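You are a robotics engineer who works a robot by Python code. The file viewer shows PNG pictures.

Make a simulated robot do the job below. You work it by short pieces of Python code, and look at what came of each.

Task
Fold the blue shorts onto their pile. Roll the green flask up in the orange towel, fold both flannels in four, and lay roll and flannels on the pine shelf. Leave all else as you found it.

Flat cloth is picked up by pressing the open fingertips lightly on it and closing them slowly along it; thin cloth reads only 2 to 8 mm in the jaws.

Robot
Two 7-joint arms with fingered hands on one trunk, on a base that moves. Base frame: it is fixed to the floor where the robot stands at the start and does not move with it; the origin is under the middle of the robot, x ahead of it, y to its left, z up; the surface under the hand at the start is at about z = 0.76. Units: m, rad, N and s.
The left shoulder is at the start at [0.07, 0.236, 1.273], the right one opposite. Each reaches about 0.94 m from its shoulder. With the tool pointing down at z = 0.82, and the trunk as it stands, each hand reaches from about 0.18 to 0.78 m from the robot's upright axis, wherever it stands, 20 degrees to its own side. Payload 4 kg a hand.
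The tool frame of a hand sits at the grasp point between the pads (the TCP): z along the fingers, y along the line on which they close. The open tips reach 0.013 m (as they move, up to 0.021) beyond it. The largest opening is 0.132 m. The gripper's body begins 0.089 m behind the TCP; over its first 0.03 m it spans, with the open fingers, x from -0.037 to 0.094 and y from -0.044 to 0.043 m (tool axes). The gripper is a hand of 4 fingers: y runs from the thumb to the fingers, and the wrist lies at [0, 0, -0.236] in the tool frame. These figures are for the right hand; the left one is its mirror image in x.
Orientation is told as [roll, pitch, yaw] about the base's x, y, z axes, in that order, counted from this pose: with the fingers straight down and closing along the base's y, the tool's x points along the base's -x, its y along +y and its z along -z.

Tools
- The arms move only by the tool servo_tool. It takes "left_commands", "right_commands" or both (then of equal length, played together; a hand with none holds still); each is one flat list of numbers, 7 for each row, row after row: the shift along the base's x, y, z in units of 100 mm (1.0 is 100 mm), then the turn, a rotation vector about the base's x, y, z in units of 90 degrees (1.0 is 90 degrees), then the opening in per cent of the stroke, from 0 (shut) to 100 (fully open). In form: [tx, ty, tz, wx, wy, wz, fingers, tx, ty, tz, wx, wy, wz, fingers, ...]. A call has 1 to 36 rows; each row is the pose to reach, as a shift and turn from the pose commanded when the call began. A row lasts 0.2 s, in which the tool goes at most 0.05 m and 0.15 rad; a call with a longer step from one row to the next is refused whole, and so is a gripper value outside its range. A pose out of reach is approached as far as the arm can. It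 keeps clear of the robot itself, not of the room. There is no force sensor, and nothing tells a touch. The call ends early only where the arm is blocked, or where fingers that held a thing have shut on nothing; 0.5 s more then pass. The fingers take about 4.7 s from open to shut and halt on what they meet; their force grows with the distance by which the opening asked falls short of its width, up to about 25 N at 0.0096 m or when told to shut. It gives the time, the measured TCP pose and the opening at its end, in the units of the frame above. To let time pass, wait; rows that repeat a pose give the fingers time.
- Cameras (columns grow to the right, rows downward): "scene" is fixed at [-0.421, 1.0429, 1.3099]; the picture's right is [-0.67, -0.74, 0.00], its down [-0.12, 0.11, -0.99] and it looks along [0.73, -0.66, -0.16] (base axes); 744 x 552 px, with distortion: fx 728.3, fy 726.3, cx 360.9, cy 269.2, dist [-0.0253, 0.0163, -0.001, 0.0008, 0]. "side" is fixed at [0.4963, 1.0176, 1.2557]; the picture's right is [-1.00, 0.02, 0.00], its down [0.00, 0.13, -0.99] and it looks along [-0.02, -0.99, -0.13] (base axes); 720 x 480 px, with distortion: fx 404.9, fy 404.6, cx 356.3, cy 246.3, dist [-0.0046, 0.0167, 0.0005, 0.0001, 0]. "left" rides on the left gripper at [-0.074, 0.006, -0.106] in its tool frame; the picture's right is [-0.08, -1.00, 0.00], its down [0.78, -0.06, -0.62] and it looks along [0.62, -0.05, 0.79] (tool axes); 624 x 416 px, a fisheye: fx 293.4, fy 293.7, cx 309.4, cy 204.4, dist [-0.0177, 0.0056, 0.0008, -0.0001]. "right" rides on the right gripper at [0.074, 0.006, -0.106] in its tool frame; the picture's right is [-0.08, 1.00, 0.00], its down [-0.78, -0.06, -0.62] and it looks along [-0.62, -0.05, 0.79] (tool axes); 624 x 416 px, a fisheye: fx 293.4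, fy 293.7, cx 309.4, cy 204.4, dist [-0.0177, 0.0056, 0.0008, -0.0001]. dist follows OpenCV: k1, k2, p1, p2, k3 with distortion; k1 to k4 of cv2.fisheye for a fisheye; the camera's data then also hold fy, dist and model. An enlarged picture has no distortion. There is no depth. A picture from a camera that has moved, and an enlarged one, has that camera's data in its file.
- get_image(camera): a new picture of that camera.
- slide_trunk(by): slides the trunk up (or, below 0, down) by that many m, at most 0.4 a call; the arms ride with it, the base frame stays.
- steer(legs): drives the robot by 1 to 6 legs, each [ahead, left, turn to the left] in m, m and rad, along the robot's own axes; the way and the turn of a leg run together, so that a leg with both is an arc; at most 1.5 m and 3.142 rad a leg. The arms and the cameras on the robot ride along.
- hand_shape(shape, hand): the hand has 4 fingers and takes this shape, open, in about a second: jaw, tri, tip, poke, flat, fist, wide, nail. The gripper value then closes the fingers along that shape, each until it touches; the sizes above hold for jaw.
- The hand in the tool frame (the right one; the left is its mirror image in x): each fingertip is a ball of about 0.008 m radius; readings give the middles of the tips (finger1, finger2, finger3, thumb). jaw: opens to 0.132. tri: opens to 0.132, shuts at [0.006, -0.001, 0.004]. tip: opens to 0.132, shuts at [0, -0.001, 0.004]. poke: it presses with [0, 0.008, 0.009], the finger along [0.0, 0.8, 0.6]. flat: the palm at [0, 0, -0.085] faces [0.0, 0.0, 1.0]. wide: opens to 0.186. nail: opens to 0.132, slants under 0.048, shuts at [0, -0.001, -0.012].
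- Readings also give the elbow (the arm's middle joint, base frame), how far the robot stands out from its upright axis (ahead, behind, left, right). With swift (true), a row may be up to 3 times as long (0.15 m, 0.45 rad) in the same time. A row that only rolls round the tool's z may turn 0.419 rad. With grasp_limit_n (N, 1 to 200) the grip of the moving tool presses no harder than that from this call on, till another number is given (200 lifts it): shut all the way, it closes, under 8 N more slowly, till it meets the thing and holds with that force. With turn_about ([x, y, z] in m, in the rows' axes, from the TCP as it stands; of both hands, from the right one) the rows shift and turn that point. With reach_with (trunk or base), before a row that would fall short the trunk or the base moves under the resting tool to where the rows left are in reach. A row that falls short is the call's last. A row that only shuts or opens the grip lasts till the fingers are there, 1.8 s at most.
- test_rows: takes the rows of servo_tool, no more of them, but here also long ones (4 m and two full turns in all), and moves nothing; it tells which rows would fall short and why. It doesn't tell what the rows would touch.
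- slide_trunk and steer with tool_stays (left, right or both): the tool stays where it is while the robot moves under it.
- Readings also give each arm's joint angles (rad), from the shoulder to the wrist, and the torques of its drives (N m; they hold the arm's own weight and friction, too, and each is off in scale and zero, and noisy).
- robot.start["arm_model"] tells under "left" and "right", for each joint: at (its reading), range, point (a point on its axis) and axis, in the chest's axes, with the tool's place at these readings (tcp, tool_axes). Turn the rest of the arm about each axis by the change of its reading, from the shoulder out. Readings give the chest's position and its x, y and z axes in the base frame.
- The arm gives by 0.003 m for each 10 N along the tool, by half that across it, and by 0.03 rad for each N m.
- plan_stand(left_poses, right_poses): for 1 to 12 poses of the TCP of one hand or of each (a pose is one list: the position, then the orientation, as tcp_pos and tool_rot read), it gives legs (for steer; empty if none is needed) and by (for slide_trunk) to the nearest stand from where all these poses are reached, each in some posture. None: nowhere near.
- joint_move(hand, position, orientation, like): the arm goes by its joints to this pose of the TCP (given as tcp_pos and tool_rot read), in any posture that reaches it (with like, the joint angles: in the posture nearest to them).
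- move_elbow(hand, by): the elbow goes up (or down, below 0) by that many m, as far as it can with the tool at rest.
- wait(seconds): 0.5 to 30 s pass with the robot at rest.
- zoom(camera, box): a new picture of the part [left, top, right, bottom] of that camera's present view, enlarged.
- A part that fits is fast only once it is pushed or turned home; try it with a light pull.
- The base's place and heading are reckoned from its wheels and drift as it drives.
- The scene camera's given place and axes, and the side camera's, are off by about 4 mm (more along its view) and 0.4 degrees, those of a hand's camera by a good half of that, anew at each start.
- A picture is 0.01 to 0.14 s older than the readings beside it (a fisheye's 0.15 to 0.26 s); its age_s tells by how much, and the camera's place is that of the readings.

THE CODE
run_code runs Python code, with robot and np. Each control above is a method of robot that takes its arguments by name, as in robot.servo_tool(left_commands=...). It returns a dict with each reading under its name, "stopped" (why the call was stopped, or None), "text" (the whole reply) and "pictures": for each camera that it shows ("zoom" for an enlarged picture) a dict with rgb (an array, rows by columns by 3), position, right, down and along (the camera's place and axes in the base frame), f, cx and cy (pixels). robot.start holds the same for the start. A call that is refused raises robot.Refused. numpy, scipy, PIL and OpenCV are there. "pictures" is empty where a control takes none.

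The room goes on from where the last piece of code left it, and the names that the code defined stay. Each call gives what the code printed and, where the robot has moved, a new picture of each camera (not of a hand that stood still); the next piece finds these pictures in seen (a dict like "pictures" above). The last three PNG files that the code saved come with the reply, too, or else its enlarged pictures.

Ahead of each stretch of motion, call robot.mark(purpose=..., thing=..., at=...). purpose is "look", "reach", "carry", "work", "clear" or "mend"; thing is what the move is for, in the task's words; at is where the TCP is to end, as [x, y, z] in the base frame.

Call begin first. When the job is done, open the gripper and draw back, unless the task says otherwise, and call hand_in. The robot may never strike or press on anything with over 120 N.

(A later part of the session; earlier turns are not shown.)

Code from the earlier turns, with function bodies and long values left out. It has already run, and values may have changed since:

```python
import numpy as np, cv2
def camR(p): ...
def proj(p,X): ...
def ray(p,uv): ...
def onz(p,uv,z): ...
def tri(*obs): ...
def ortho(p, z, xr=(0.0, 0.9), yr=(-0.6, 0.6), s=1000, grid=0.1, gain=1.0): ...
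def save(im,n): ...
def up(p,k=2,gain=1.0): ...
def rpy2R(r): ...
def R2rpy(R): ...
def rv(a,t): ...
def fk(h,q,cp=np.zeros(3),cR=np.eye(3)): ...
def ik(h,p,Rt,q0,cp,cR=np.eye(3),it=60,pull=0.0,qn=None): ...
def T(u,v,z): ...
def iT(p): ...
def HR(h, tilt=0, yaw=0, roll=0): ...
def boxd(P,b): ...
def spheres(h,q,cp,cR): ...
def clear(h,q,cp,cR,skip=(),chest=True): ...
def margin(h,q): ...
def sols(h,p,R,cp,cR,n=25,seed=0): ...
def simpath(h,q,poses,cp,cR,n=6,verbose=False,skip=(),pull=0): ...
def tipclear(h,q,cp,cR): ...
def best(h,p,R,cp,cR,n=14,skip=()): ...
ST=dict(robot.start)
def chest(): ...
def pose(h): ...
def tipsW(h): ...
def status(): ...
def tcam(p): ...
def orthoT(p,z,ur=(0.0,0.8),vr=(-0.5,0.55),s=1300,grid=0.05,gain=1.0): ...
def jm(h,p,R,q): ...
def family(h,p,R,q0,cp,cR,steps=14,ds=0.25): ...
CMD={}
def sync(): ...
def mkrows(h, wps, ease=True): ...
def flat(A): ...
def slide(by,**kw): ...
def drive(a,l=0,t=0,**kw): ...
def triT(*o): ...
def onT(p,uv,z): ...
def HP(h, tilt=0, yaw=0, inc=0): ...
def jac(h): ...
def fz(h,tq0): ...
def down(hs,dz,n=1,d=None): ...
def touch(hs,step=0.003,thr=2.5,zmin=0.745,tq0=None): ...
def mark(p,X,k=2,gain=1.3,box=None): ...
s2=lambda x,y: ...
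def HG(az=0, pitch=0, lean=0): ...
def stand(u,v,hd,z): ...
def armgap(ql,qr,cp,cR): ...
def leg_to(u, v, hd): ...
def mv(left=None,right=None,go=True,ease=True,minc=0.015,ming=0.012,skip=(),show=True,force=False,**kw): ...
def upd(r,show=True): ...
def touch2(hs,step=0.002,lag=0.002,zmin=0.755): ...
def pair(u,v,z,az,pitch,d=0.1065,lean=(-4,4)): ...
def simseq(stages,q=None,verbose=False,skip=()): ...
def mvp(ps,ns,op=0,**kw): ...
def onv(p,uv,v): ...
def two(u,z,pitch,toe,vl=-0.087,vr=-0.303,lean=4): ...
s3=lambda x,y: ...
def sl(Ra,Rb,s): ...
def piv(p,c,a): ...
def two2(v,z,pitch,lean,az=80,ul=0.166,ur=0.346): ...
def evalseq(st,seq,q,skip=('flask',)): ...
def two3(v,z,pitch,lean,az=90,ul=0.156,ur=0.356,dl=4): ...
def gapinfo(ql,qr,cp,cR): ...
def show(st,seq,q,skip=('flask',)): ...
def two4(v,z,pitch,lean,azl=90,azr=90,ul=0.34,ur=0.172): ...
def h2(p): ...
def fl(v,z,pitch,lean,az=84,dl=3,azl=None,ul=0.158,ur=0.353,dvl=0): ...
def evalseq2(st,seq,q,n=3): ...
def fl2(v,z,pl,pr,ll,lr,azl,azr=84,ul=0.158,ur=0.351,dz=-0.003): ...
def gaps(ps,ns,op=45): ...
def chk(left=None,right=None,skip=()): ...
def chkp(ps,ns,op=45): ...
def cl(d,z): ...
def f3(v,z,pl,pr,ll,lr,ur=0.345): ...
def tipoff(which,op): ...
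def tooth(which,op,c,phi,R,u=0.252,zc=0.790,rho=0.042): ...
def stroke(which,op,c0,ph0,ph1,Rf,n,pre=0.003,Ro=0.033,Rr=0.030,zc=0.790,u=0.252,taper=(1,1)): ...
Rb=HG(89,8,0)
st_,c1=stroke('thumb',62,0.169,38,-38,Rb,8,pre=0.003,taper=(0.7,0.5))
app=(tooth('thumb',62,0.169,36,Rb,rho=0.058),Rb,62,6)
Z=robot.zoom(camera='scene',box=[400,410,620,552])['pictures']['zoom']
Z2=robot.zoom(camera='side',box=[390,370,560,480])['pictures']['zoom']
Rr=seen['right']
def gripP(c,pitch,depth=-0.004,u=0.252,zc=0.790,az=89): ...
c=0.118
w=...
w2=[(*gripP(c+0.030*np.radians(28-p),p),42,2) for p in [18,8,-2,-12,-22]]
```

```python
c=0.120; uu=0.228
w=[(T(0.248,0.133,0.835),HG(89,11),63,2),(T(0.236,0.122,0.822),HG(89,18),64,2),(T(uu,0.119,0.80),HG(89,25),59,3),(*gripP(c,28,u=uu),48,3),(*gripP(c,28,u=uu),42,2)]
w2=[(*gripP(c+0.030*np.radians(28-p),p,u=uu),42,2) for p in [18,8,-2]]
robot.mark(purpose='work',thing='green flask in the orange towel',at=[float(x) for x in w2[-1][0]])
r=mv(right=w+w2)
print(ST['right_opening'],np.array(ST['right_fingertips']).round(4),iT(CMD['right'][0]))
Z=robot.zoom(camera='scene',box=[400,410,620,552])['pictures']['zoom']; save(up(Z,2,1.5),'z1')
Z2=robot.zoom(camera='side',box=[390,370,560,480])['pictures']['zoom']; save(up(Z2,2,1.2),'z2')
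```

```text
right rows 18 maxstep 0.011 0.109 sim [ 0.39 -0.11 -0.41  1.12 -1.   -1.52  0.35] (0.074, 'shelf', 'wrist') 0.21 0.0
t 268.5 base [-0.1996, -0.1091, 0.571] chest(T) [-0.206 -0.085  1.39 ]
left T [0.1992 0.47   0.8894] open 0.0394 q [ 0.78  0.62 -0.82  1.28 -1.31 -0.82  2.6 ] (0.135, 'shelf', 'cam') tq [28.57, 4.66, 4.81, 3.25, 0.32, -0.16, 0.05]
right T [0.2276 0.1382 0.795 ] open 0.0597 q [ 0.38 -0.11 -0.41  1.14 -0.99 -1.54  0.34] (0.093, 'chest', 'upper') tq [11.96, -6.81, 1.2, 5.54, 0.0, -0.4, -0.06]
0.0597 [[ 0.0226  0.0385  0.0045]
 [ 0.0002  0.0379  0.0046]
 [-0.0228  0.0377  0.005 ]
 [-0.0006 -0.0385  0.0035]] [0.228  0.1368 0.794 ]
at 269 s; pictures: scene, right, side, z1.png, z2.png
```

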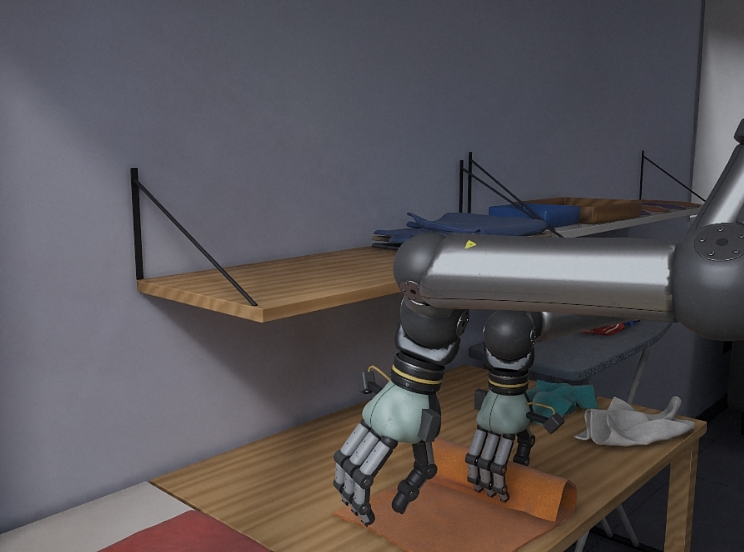

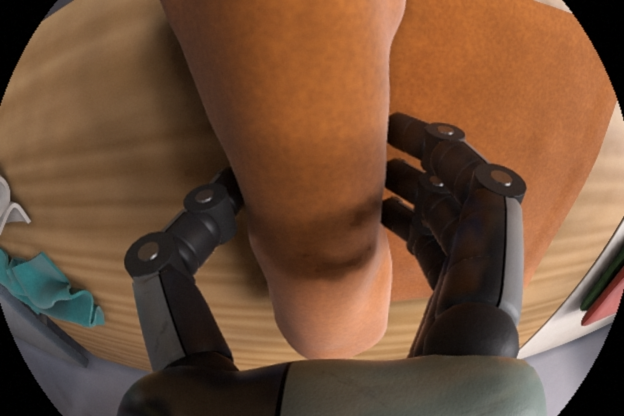

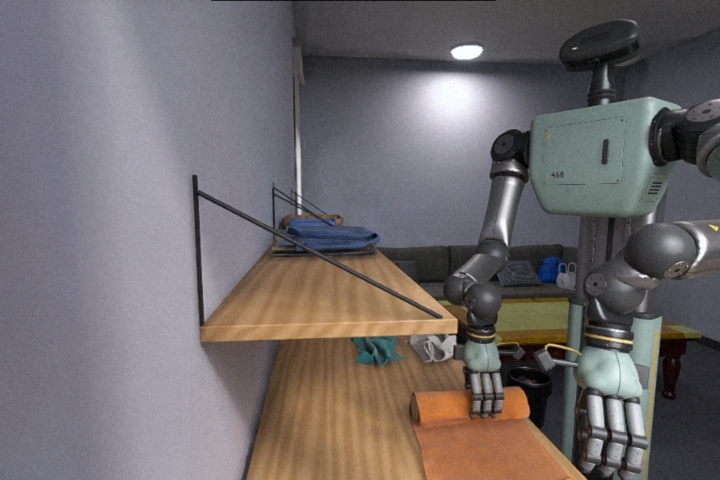

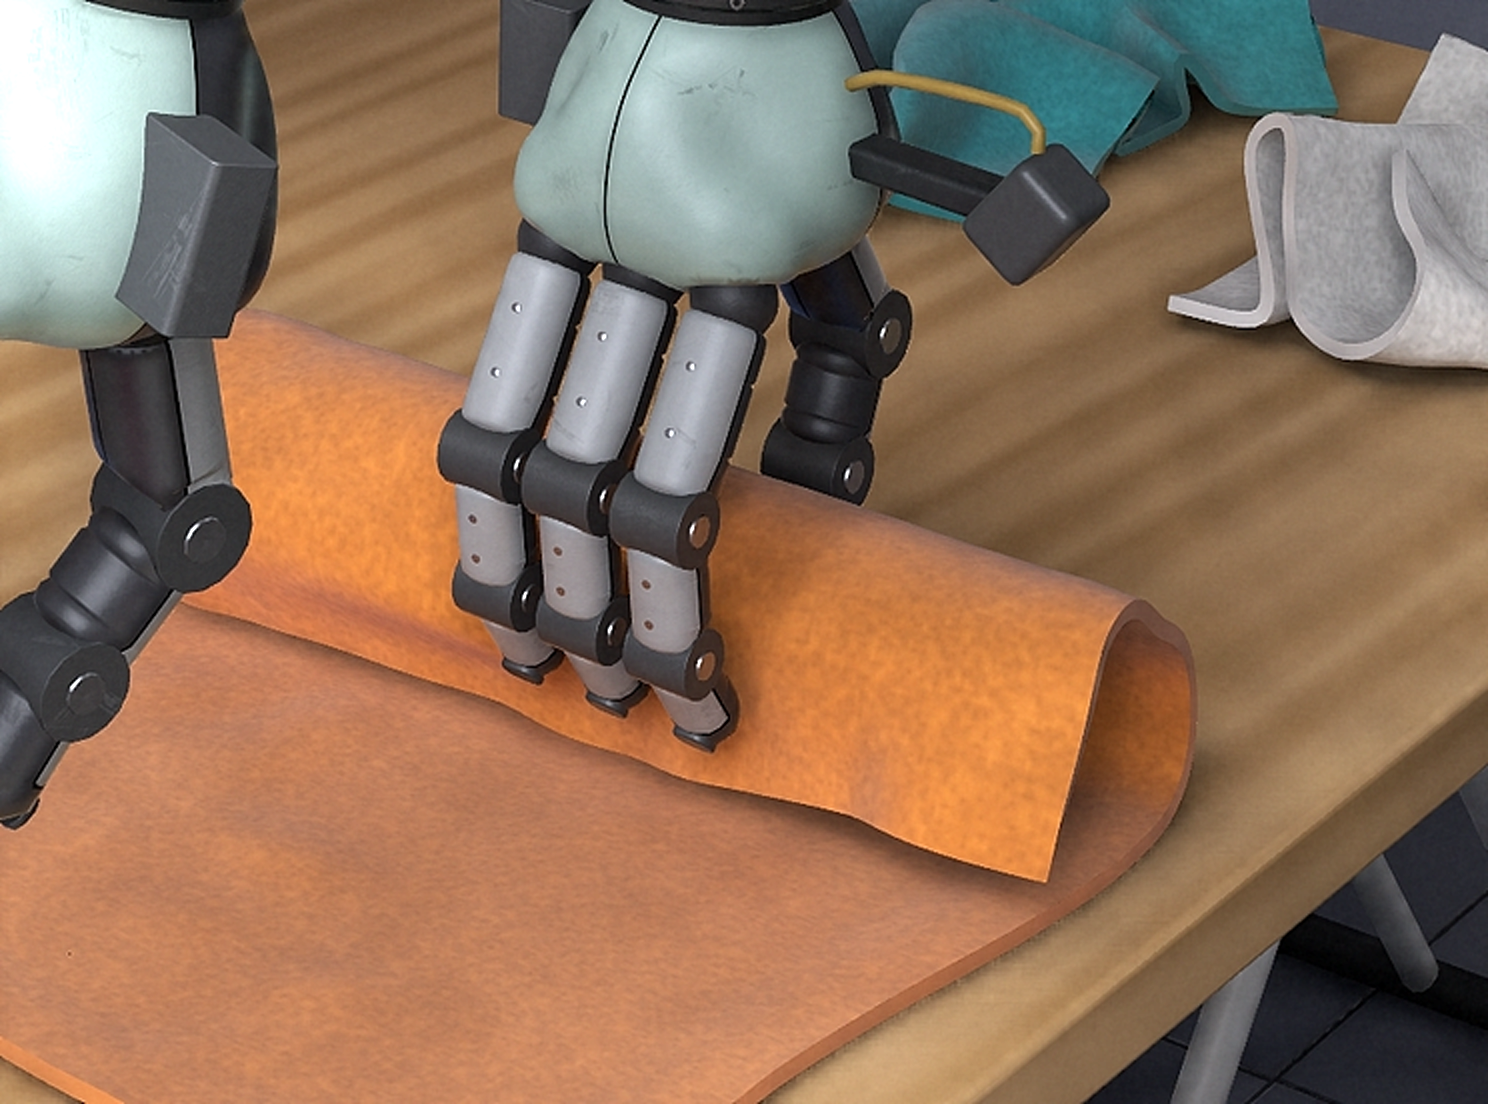

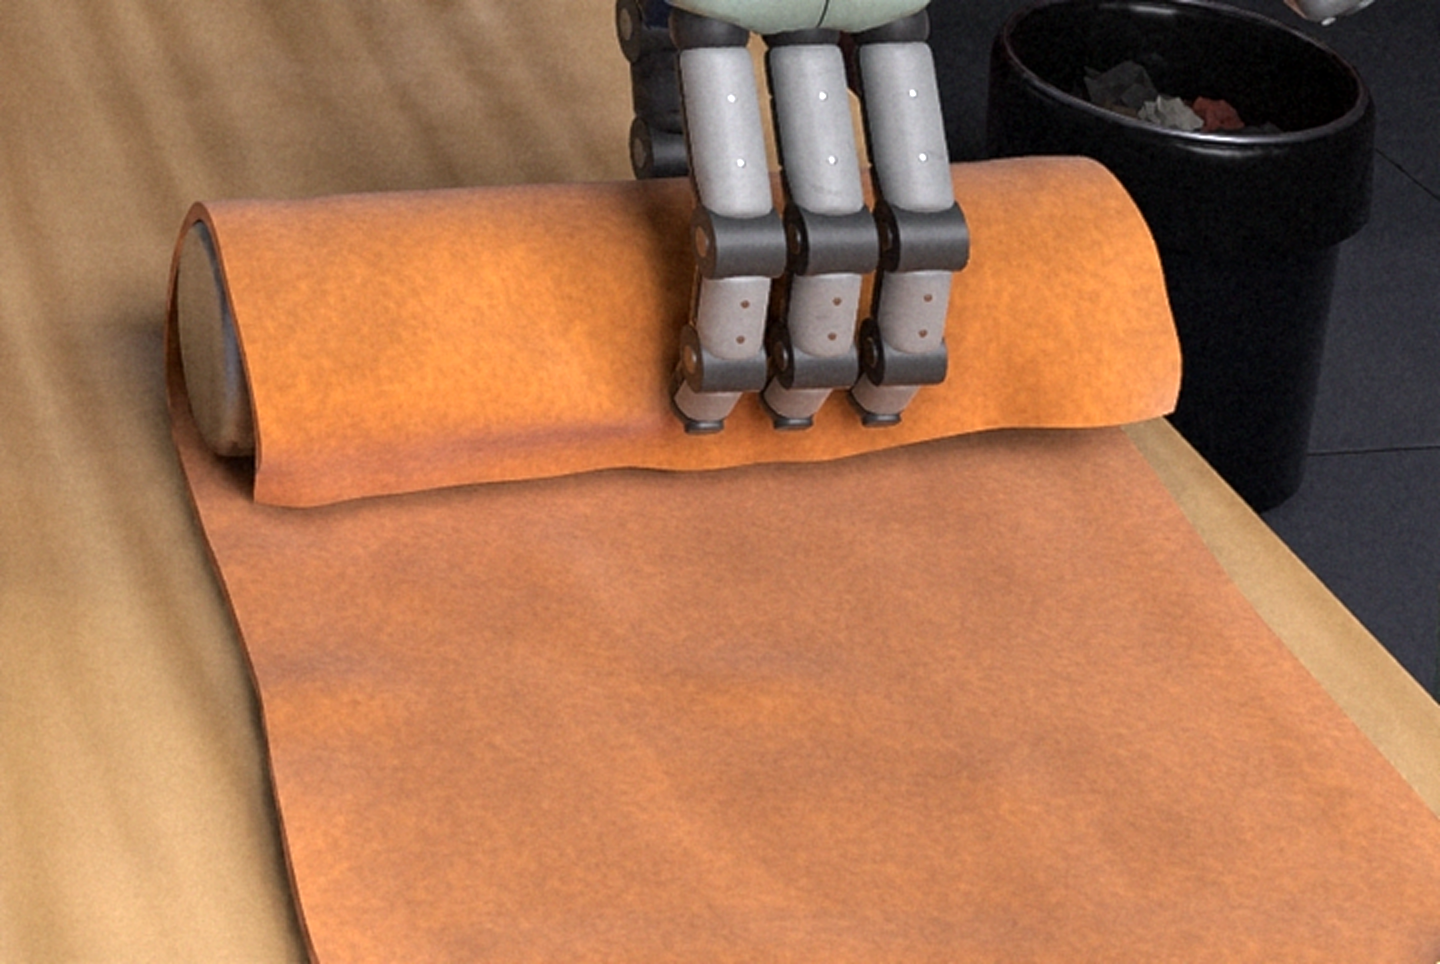

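```python
w2=[(*gripP(c+0.001+0.030*np.radians(28-p),p,u=uu,zc=0.7905),42,2) for p in [-11,-19,-26]]
r=mv(right=w2)
print(ST['right_opening'],iT(tipsW('right')).round(4),iT(CMD['right'][0]))
Z=robot.zoom(camera='scene',box=[400,410,620,552])['pictures']['zoom']; save(up(Z,2,1.5),'z1')
Z2=robot.zoom(camera='side',box=[390,370,560,480])['pictures']['zoom']; save(up(Z2,2,1.2),'z2')
```

```text
right rows 6 maxstep 0.004 0.097 sim [ 0.79 -0.37 -0.6   0.3  -0.55 -1.55  0.11] (0.087, 'chest', 'upper') 0.03 0.0
TEST ["right hand would fall short: row 5, 6 (row 5: the arm would meet the robot's body; short by 0.004 m and 0.105 rad; no clear posture reaches the last pose from here; it does with the base 0.071 m ahead and 0.071 to the left; it does with the tool turned by [0.262, 0.017, 0.0] rad about the base axes; with reach_with the robot looks for a place from which the rows are in reach)"]
NOT RUN
0.0597 [[0.2058 0.177  0.789 ]
 [0.2281 0.1759 0.7891]
 [0.2511 0.1753 0.7888]
 [0.2275 0.0996 0.7929]] [0.228  0.1368 0.794 ]
at 269 s; pictures: scene, side, z1.png, z2.png
```

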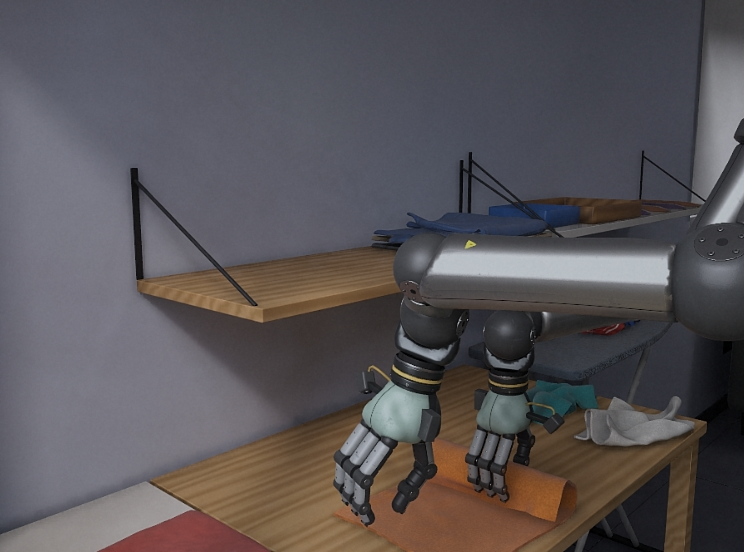

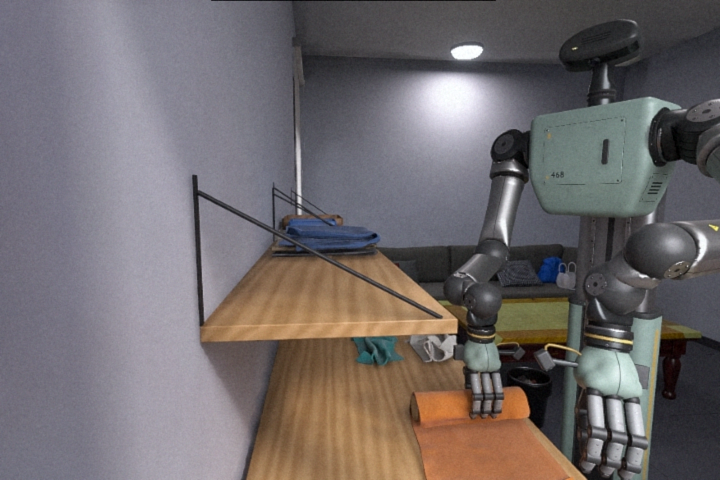

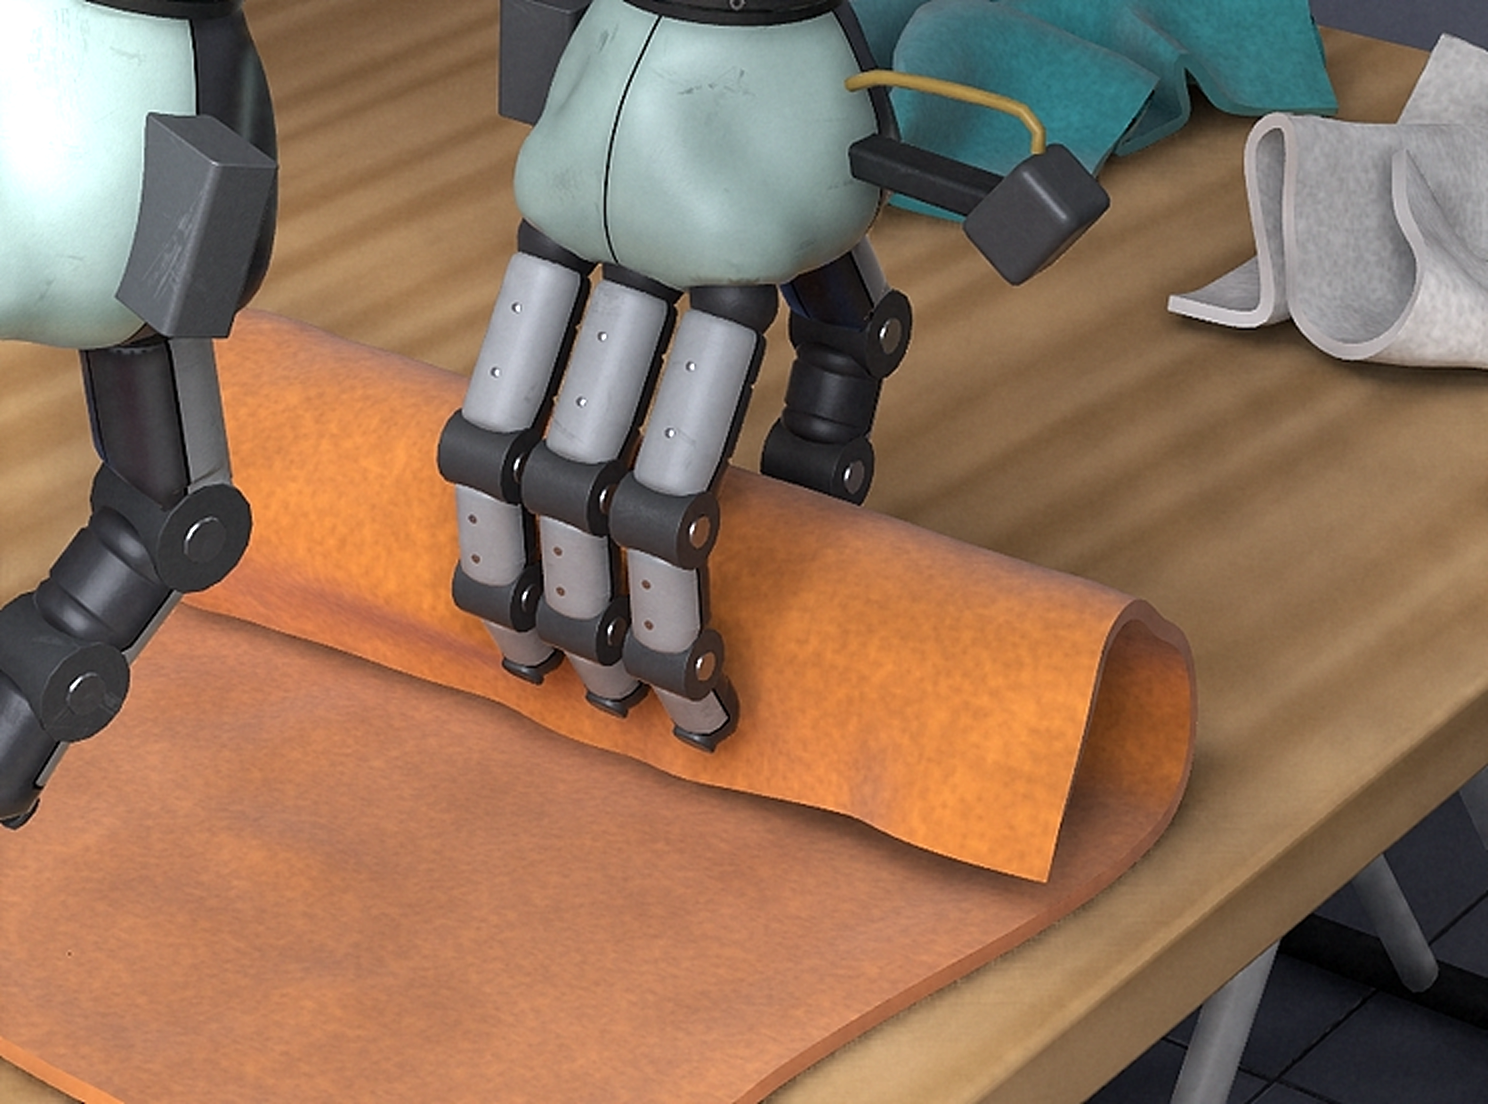

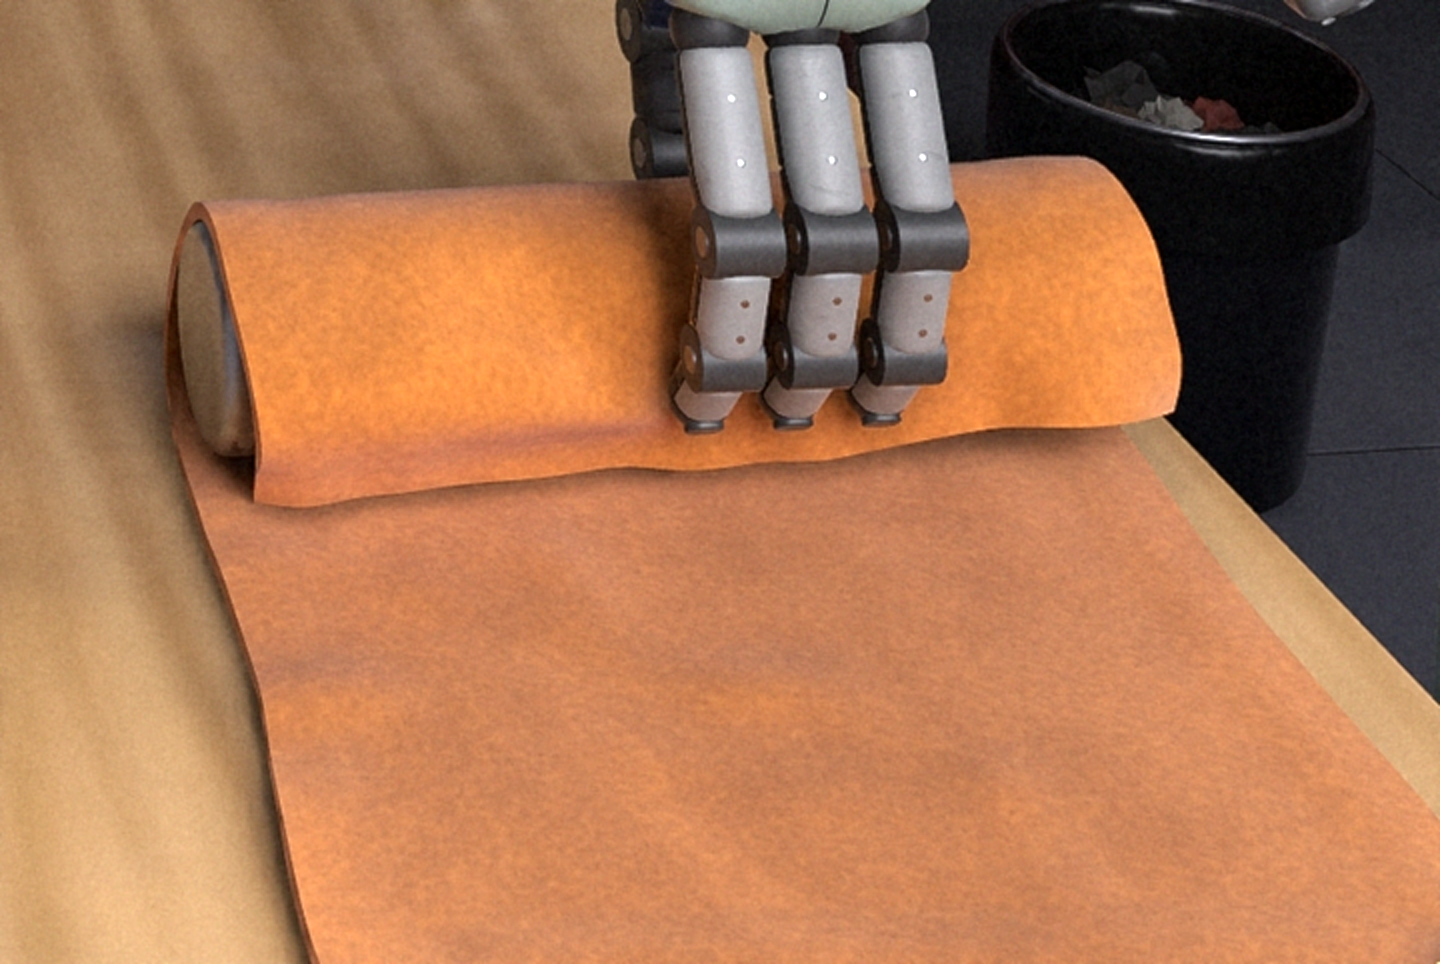

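```python
w2=[(*gripP(c+0.001+0.030*np.radians(28-p),p,u=uu,zc=0.7905),42,2) for p in [-11,-20]]
r=mv(right=w2)
print(ST['right_opening'],iT(tipsW('right')).round(4),iT(CMD['right'][0]))
Z=robot.zoom(camera='scene',box=[400,410,620,552])['pictures']['zoom']; save(up(Z,2,1.5),'z1')
Z2=robot.zoom(camera='side',box=[390,370,560,480])['pictures']['zoom']; save(up(Z2,2,1.2),'z2')
```

```text
right rows 4 maxstep 0.004 0.098 sim [ 0.65 -0.26 -0.54  0.62 -0.77 -1.62  0.27] (0.087, 'chest', 'upper') 0.14 0.0
t 270.2 base [-0.1996, -0.1091, 0.571] chest(T) [-0.206 -0.084  1.39 ]
left T [0.1991 0.4701 0.8893] open 0.0394 q [ 0.78  0.62 -0.82  1.28 -1.32 -0.82  2.61] (0.134, 'shelf', 'cam') tq [29.23, 5.22, 4.8, 3.28, 0.31, -0.2, 0.05]
right T [0.2277 0.1503 0.7947] open 0.0597 q [ 0.74 -0.28 -0.59  0.47 -0.98 -1.52  0.49] (0.094, 'shelf', 'wrist') tq [14.64, -7.3, 1.59, 4.46, -0.21, -0.18, -0.03]
0.0597 [[0.2056 0.1853 0.7771]
 [0.228  0.1844 0.7773]
 [0.251  0.1837 0.7771]
 [0.2267 0.1103 0.8051]] [0.228  0.1484 0.7939]
at 270 s; pictures: scene, right, side, z1.png, z2.png
```

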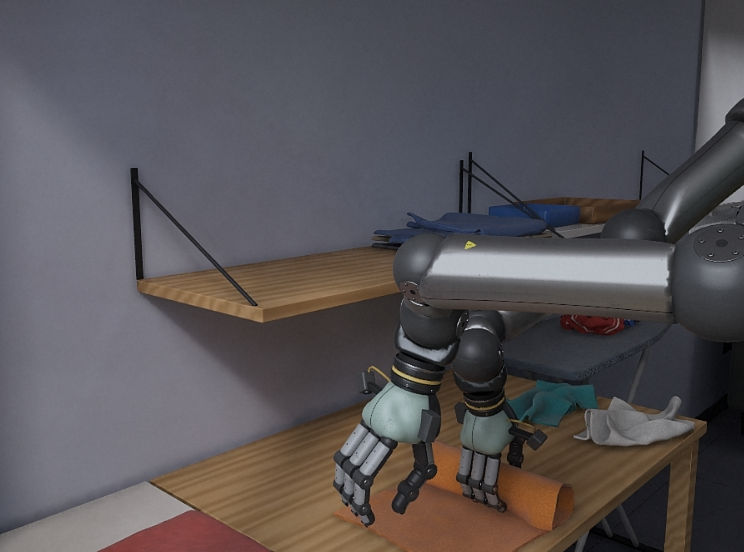

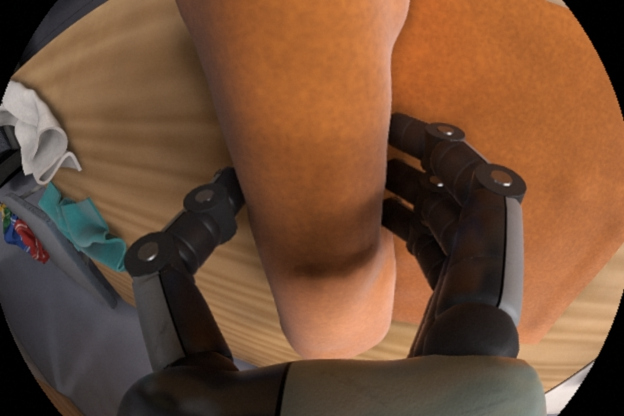

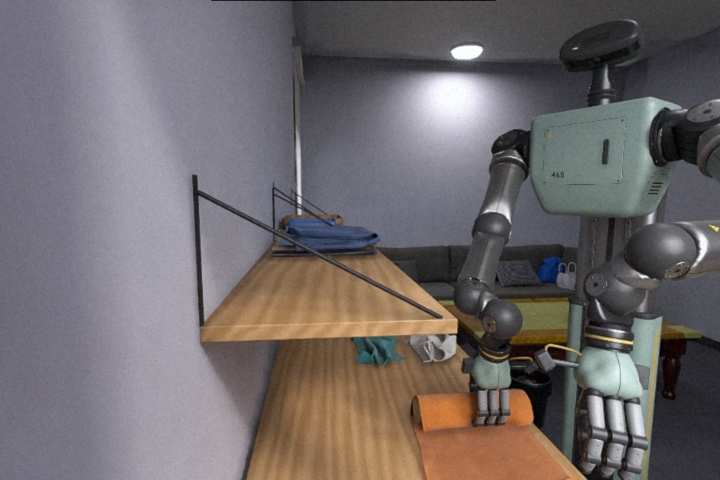

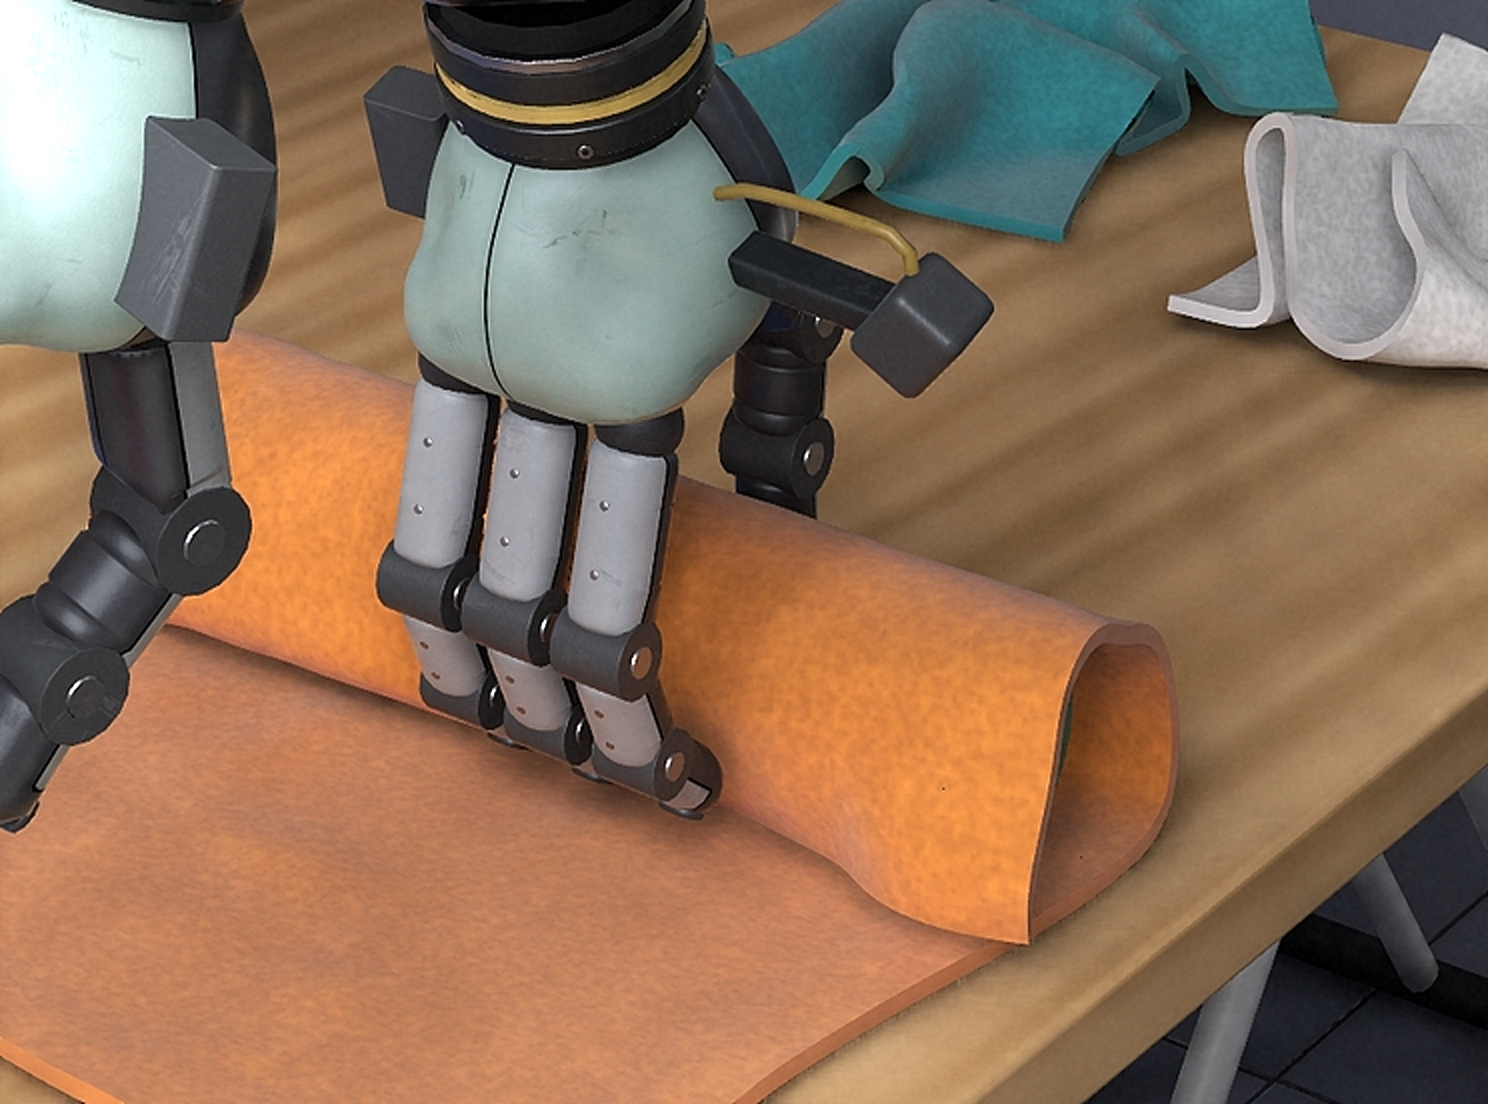

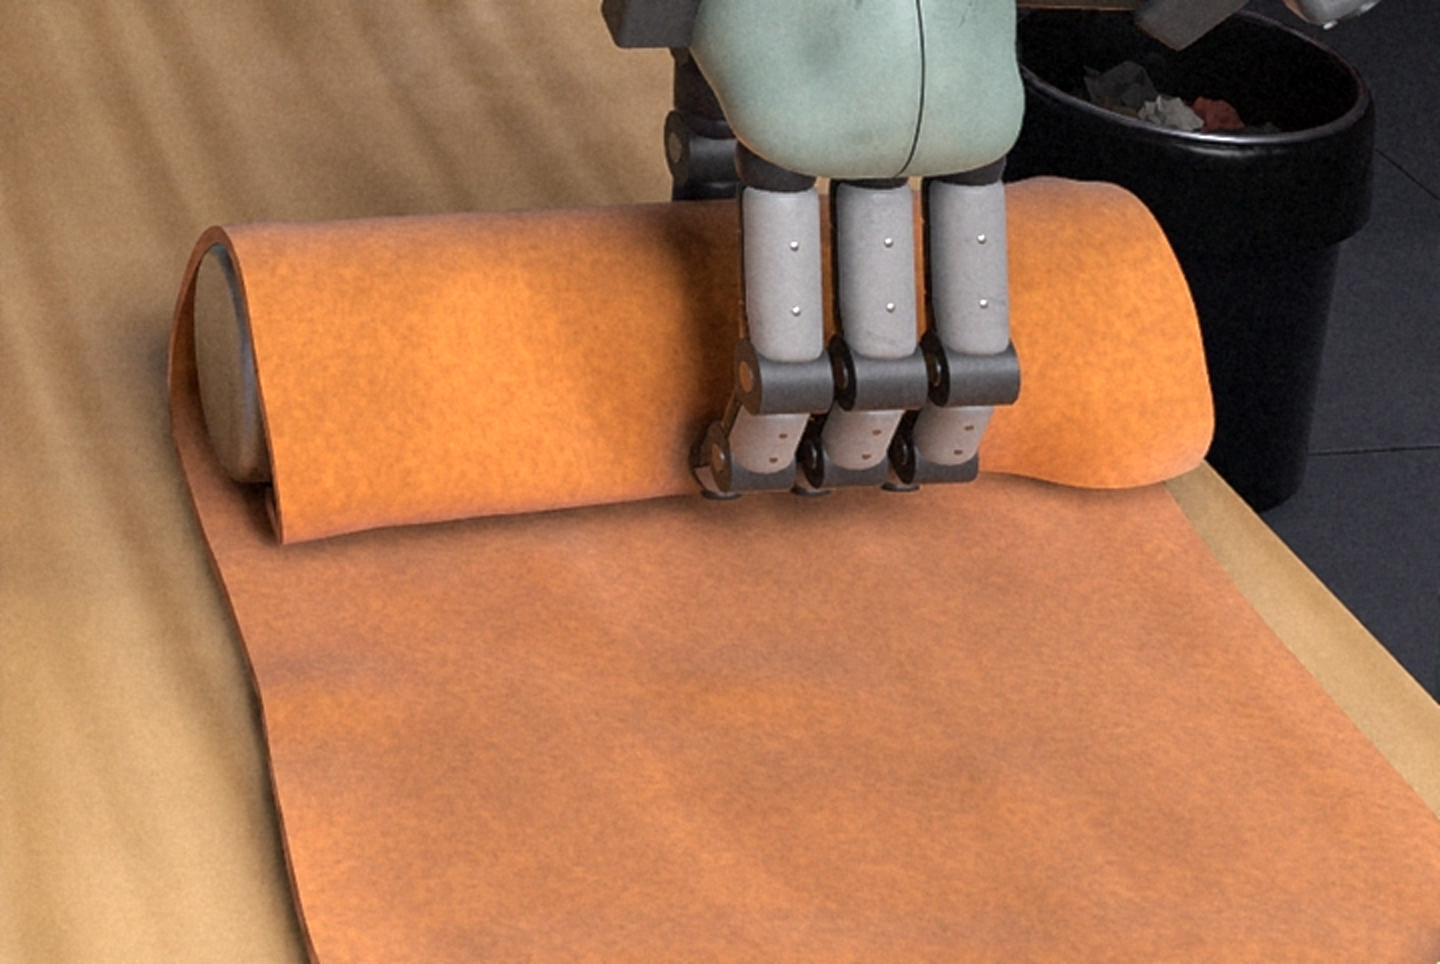

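```python
w=[]; c0=0.148; ph0=-68; n=14
for i in range(1,n+1):
    s=max(0,(i-1.5)/(n-1.5)); ph=ph0+(34-ph0)*s; pt=-20+35*min(1,s*1.15); op=min(58,45+3.2*i)
    th=(0.042*(ph-ph0)+0.009*(pt+20))/0.033; cc=c0+0.0305*np.radians(th); zc=0.790+0.0035*np.clip((cc-0.165)/0.02,0,1)
    pre=0.0015+0.002*np.cos(np.radians(ph*1.3))**2
    R=HG(89,pt,0); w.append((tooth('thumb',op,cc,ph,R,u=0.227,zc=zc,rho=0.041-pre),R,op,1))
print(cc,th)
robot.mark(purpose='work',thing='green flask in the orange towel',at=[float(x) for x in w[-1][0]])
r=mv(right=w,ease=False)
print(ST['right_opening'],iT(tipsW('right')).round(4),iT(CMD['right'][0]))
Z=robot.zoom(camera='scene',box=[380,420,600,552])['pictures']['zoom']; save(up(Z,2,1.5),'z1')
Z2=robot.zoom(camera='side',box=[390,370,560,480])['pictures']['zoom']; save(up(Z2,2,1.2),'z2')
```

```text
0.22218680651897535 139.3636363636364
right rows 14 maxstep 0.014 0.056 sim [ 0.66 -0.17 -0.67  0.89 -0.9  -1.08  0.49] (0.085, 'shelf', 'wrist') 0.11 0.0
TEST ["right hand would fall short: row 1, 2 (row 1: the arm would meet the robot's body; short by 0.004 m and 0.0 rad; another posture of the arm reaches the last pose; with reach_with the robot looks for a place from which the rows are in reach)"]
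NOT RUN
0.0597 [[0.2056 0.1853 0.7771]
 [0.228  0.1844 0.7773]
 [0.251  0.1837 0.7771]
 [0.2267 0.1103 0.8051]] [0.228  0.1484 0.7939]
at 270 s; pictures: scene, side, z1.png, z2.png
```

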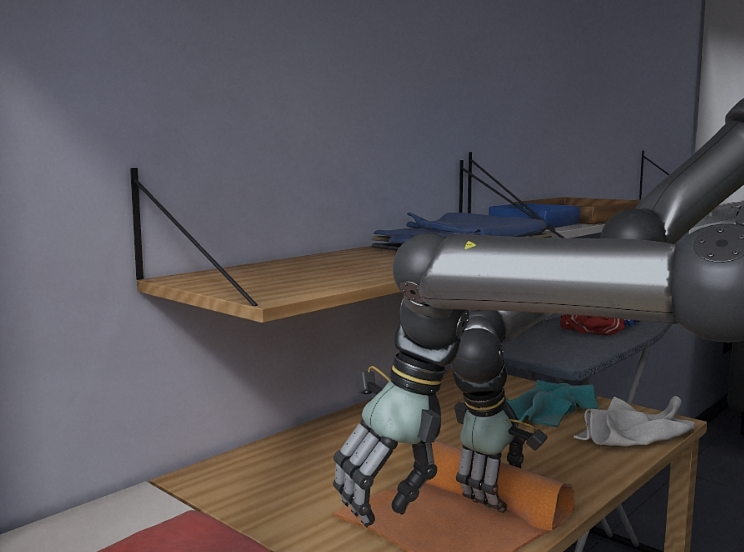

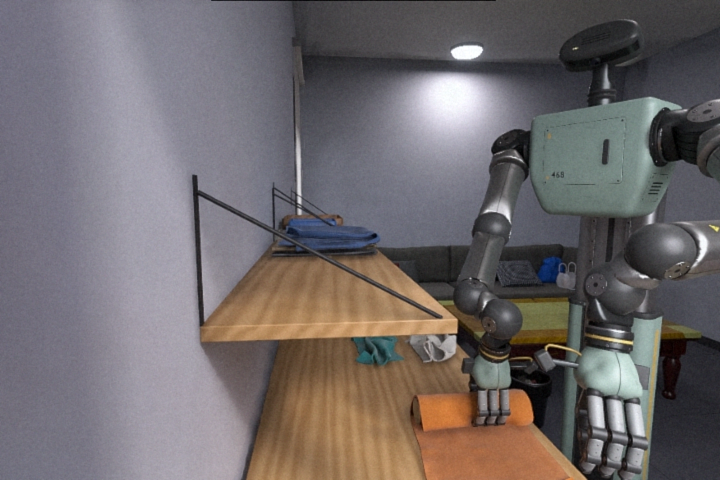

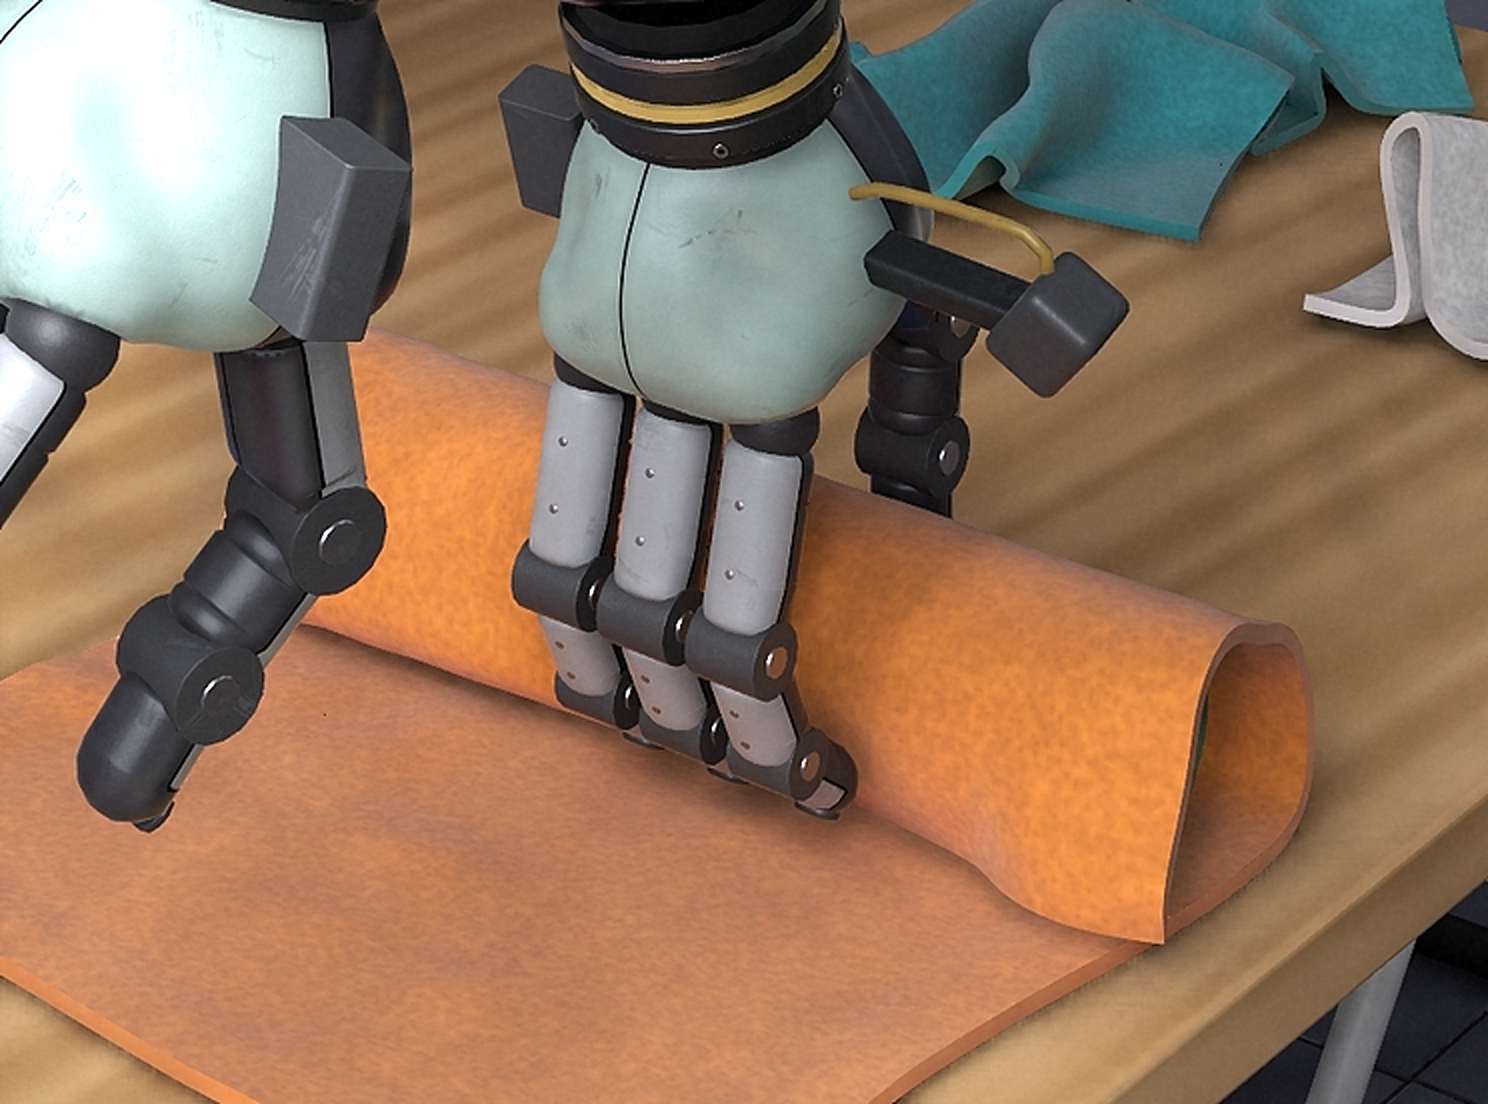

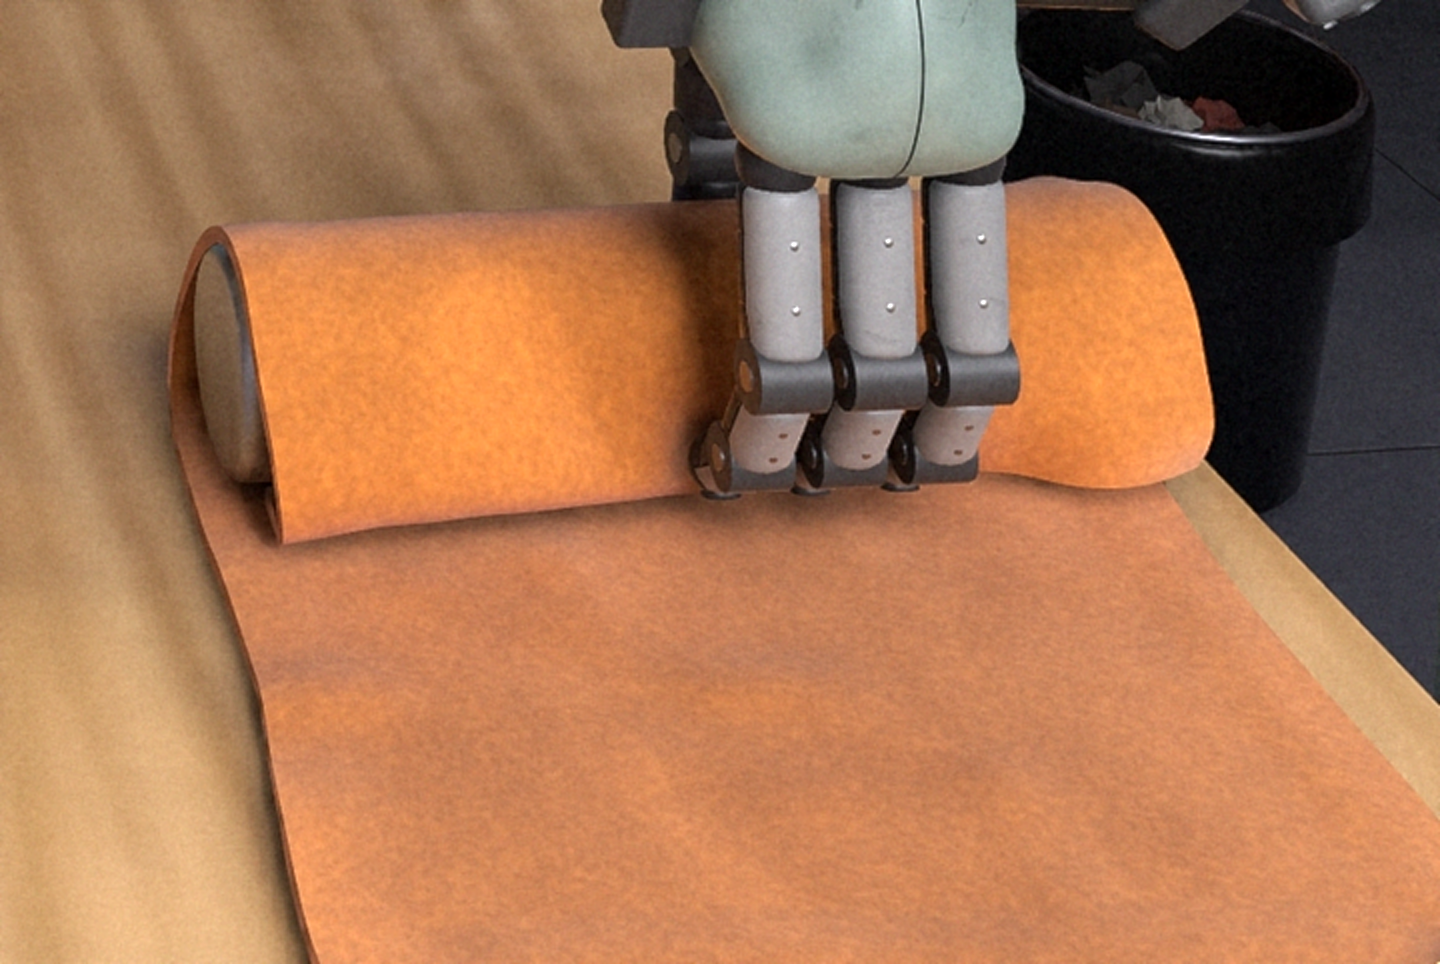

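```python
w=[]
for i in range(1,n+1):
    s=max(0,(i-1.5)/(n-1.5)); ph=ph0+(34-ph0)*s; pt=min(15,-20+2.9*i); op=min(58,44+3.2*i)
    th=(0.042*(ph-ph0)+0.009*(pt+20))/0.033; cc=c0+0.0305*np.radians(th); zc=0.790+0.0035*np.clip((cc-0.165)/0.02,0,1)
    pre=0.0015+0.002*np.cos(np.radians(ph*1.3))**2
    R=HG(89,pt,0); w.append((tooth('thumb',op,cc,ph,R,u=0.227,zc=zc,rho=0.041-pre),R,op,1))
r=mv(right=w,ease=False)
if r:
    print(ST['right_opening'],iT(tipsW('right')).round(4),iT(CMD['right'][0]))
    Z=robot.zoom(camera='scene',box=[380,420,600,552])['pictures']['zoom']; save(up(Z,2,1.5),'z1')
    Z2=robot.zoom(camera='side',box=[390,370,560,480])['pictures']['zoom']; save(up(Z2,2,1.2),'z2')
```

```text
right rows 14 maxstep 0.013 0.051 sim [ 0.66 -0.17 -0.67  0.88 -0.9  -1.08  0.5 ] (0.083, 'shelf', 'wrist') 0.15 0.0
t 273.5 base [-0.1996, -0.1091, 0.571] chest(T) [-0.206 -0.084  1.39 ]
left T [0.1993 0.4702 0.8894] open 0.0394 q [ 0.78  0.62 -0.82  1.28 -1.32 -0.82  2.61] (0.135, 'shelf', 'cam') tq [28.4, 5.22, 4.77, 3.3, 0.31, -0.21, 0.06]
right T [0.2275 0.2917 0.8423] open 0.0761 q [ 0.66 -0.18 -0.66  0.88 -0.9  -1.1   0.49] (0.096, 'chest', 'upper') tq [14.32, -7.15, 2.46, 4.97, 0.09, -0.07, 0.0]
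0.0761 [[0.205  0.3382 0.8496]
 [0.2287 0.3375 0.8492]
 [0.2514 0.337  0.8486]
 [0.2271 0.2474 0.8264]] [0.2278 0.2893 0.8418]
at 274 s; pictures: scene, right, side, z1.png, z2.png
```

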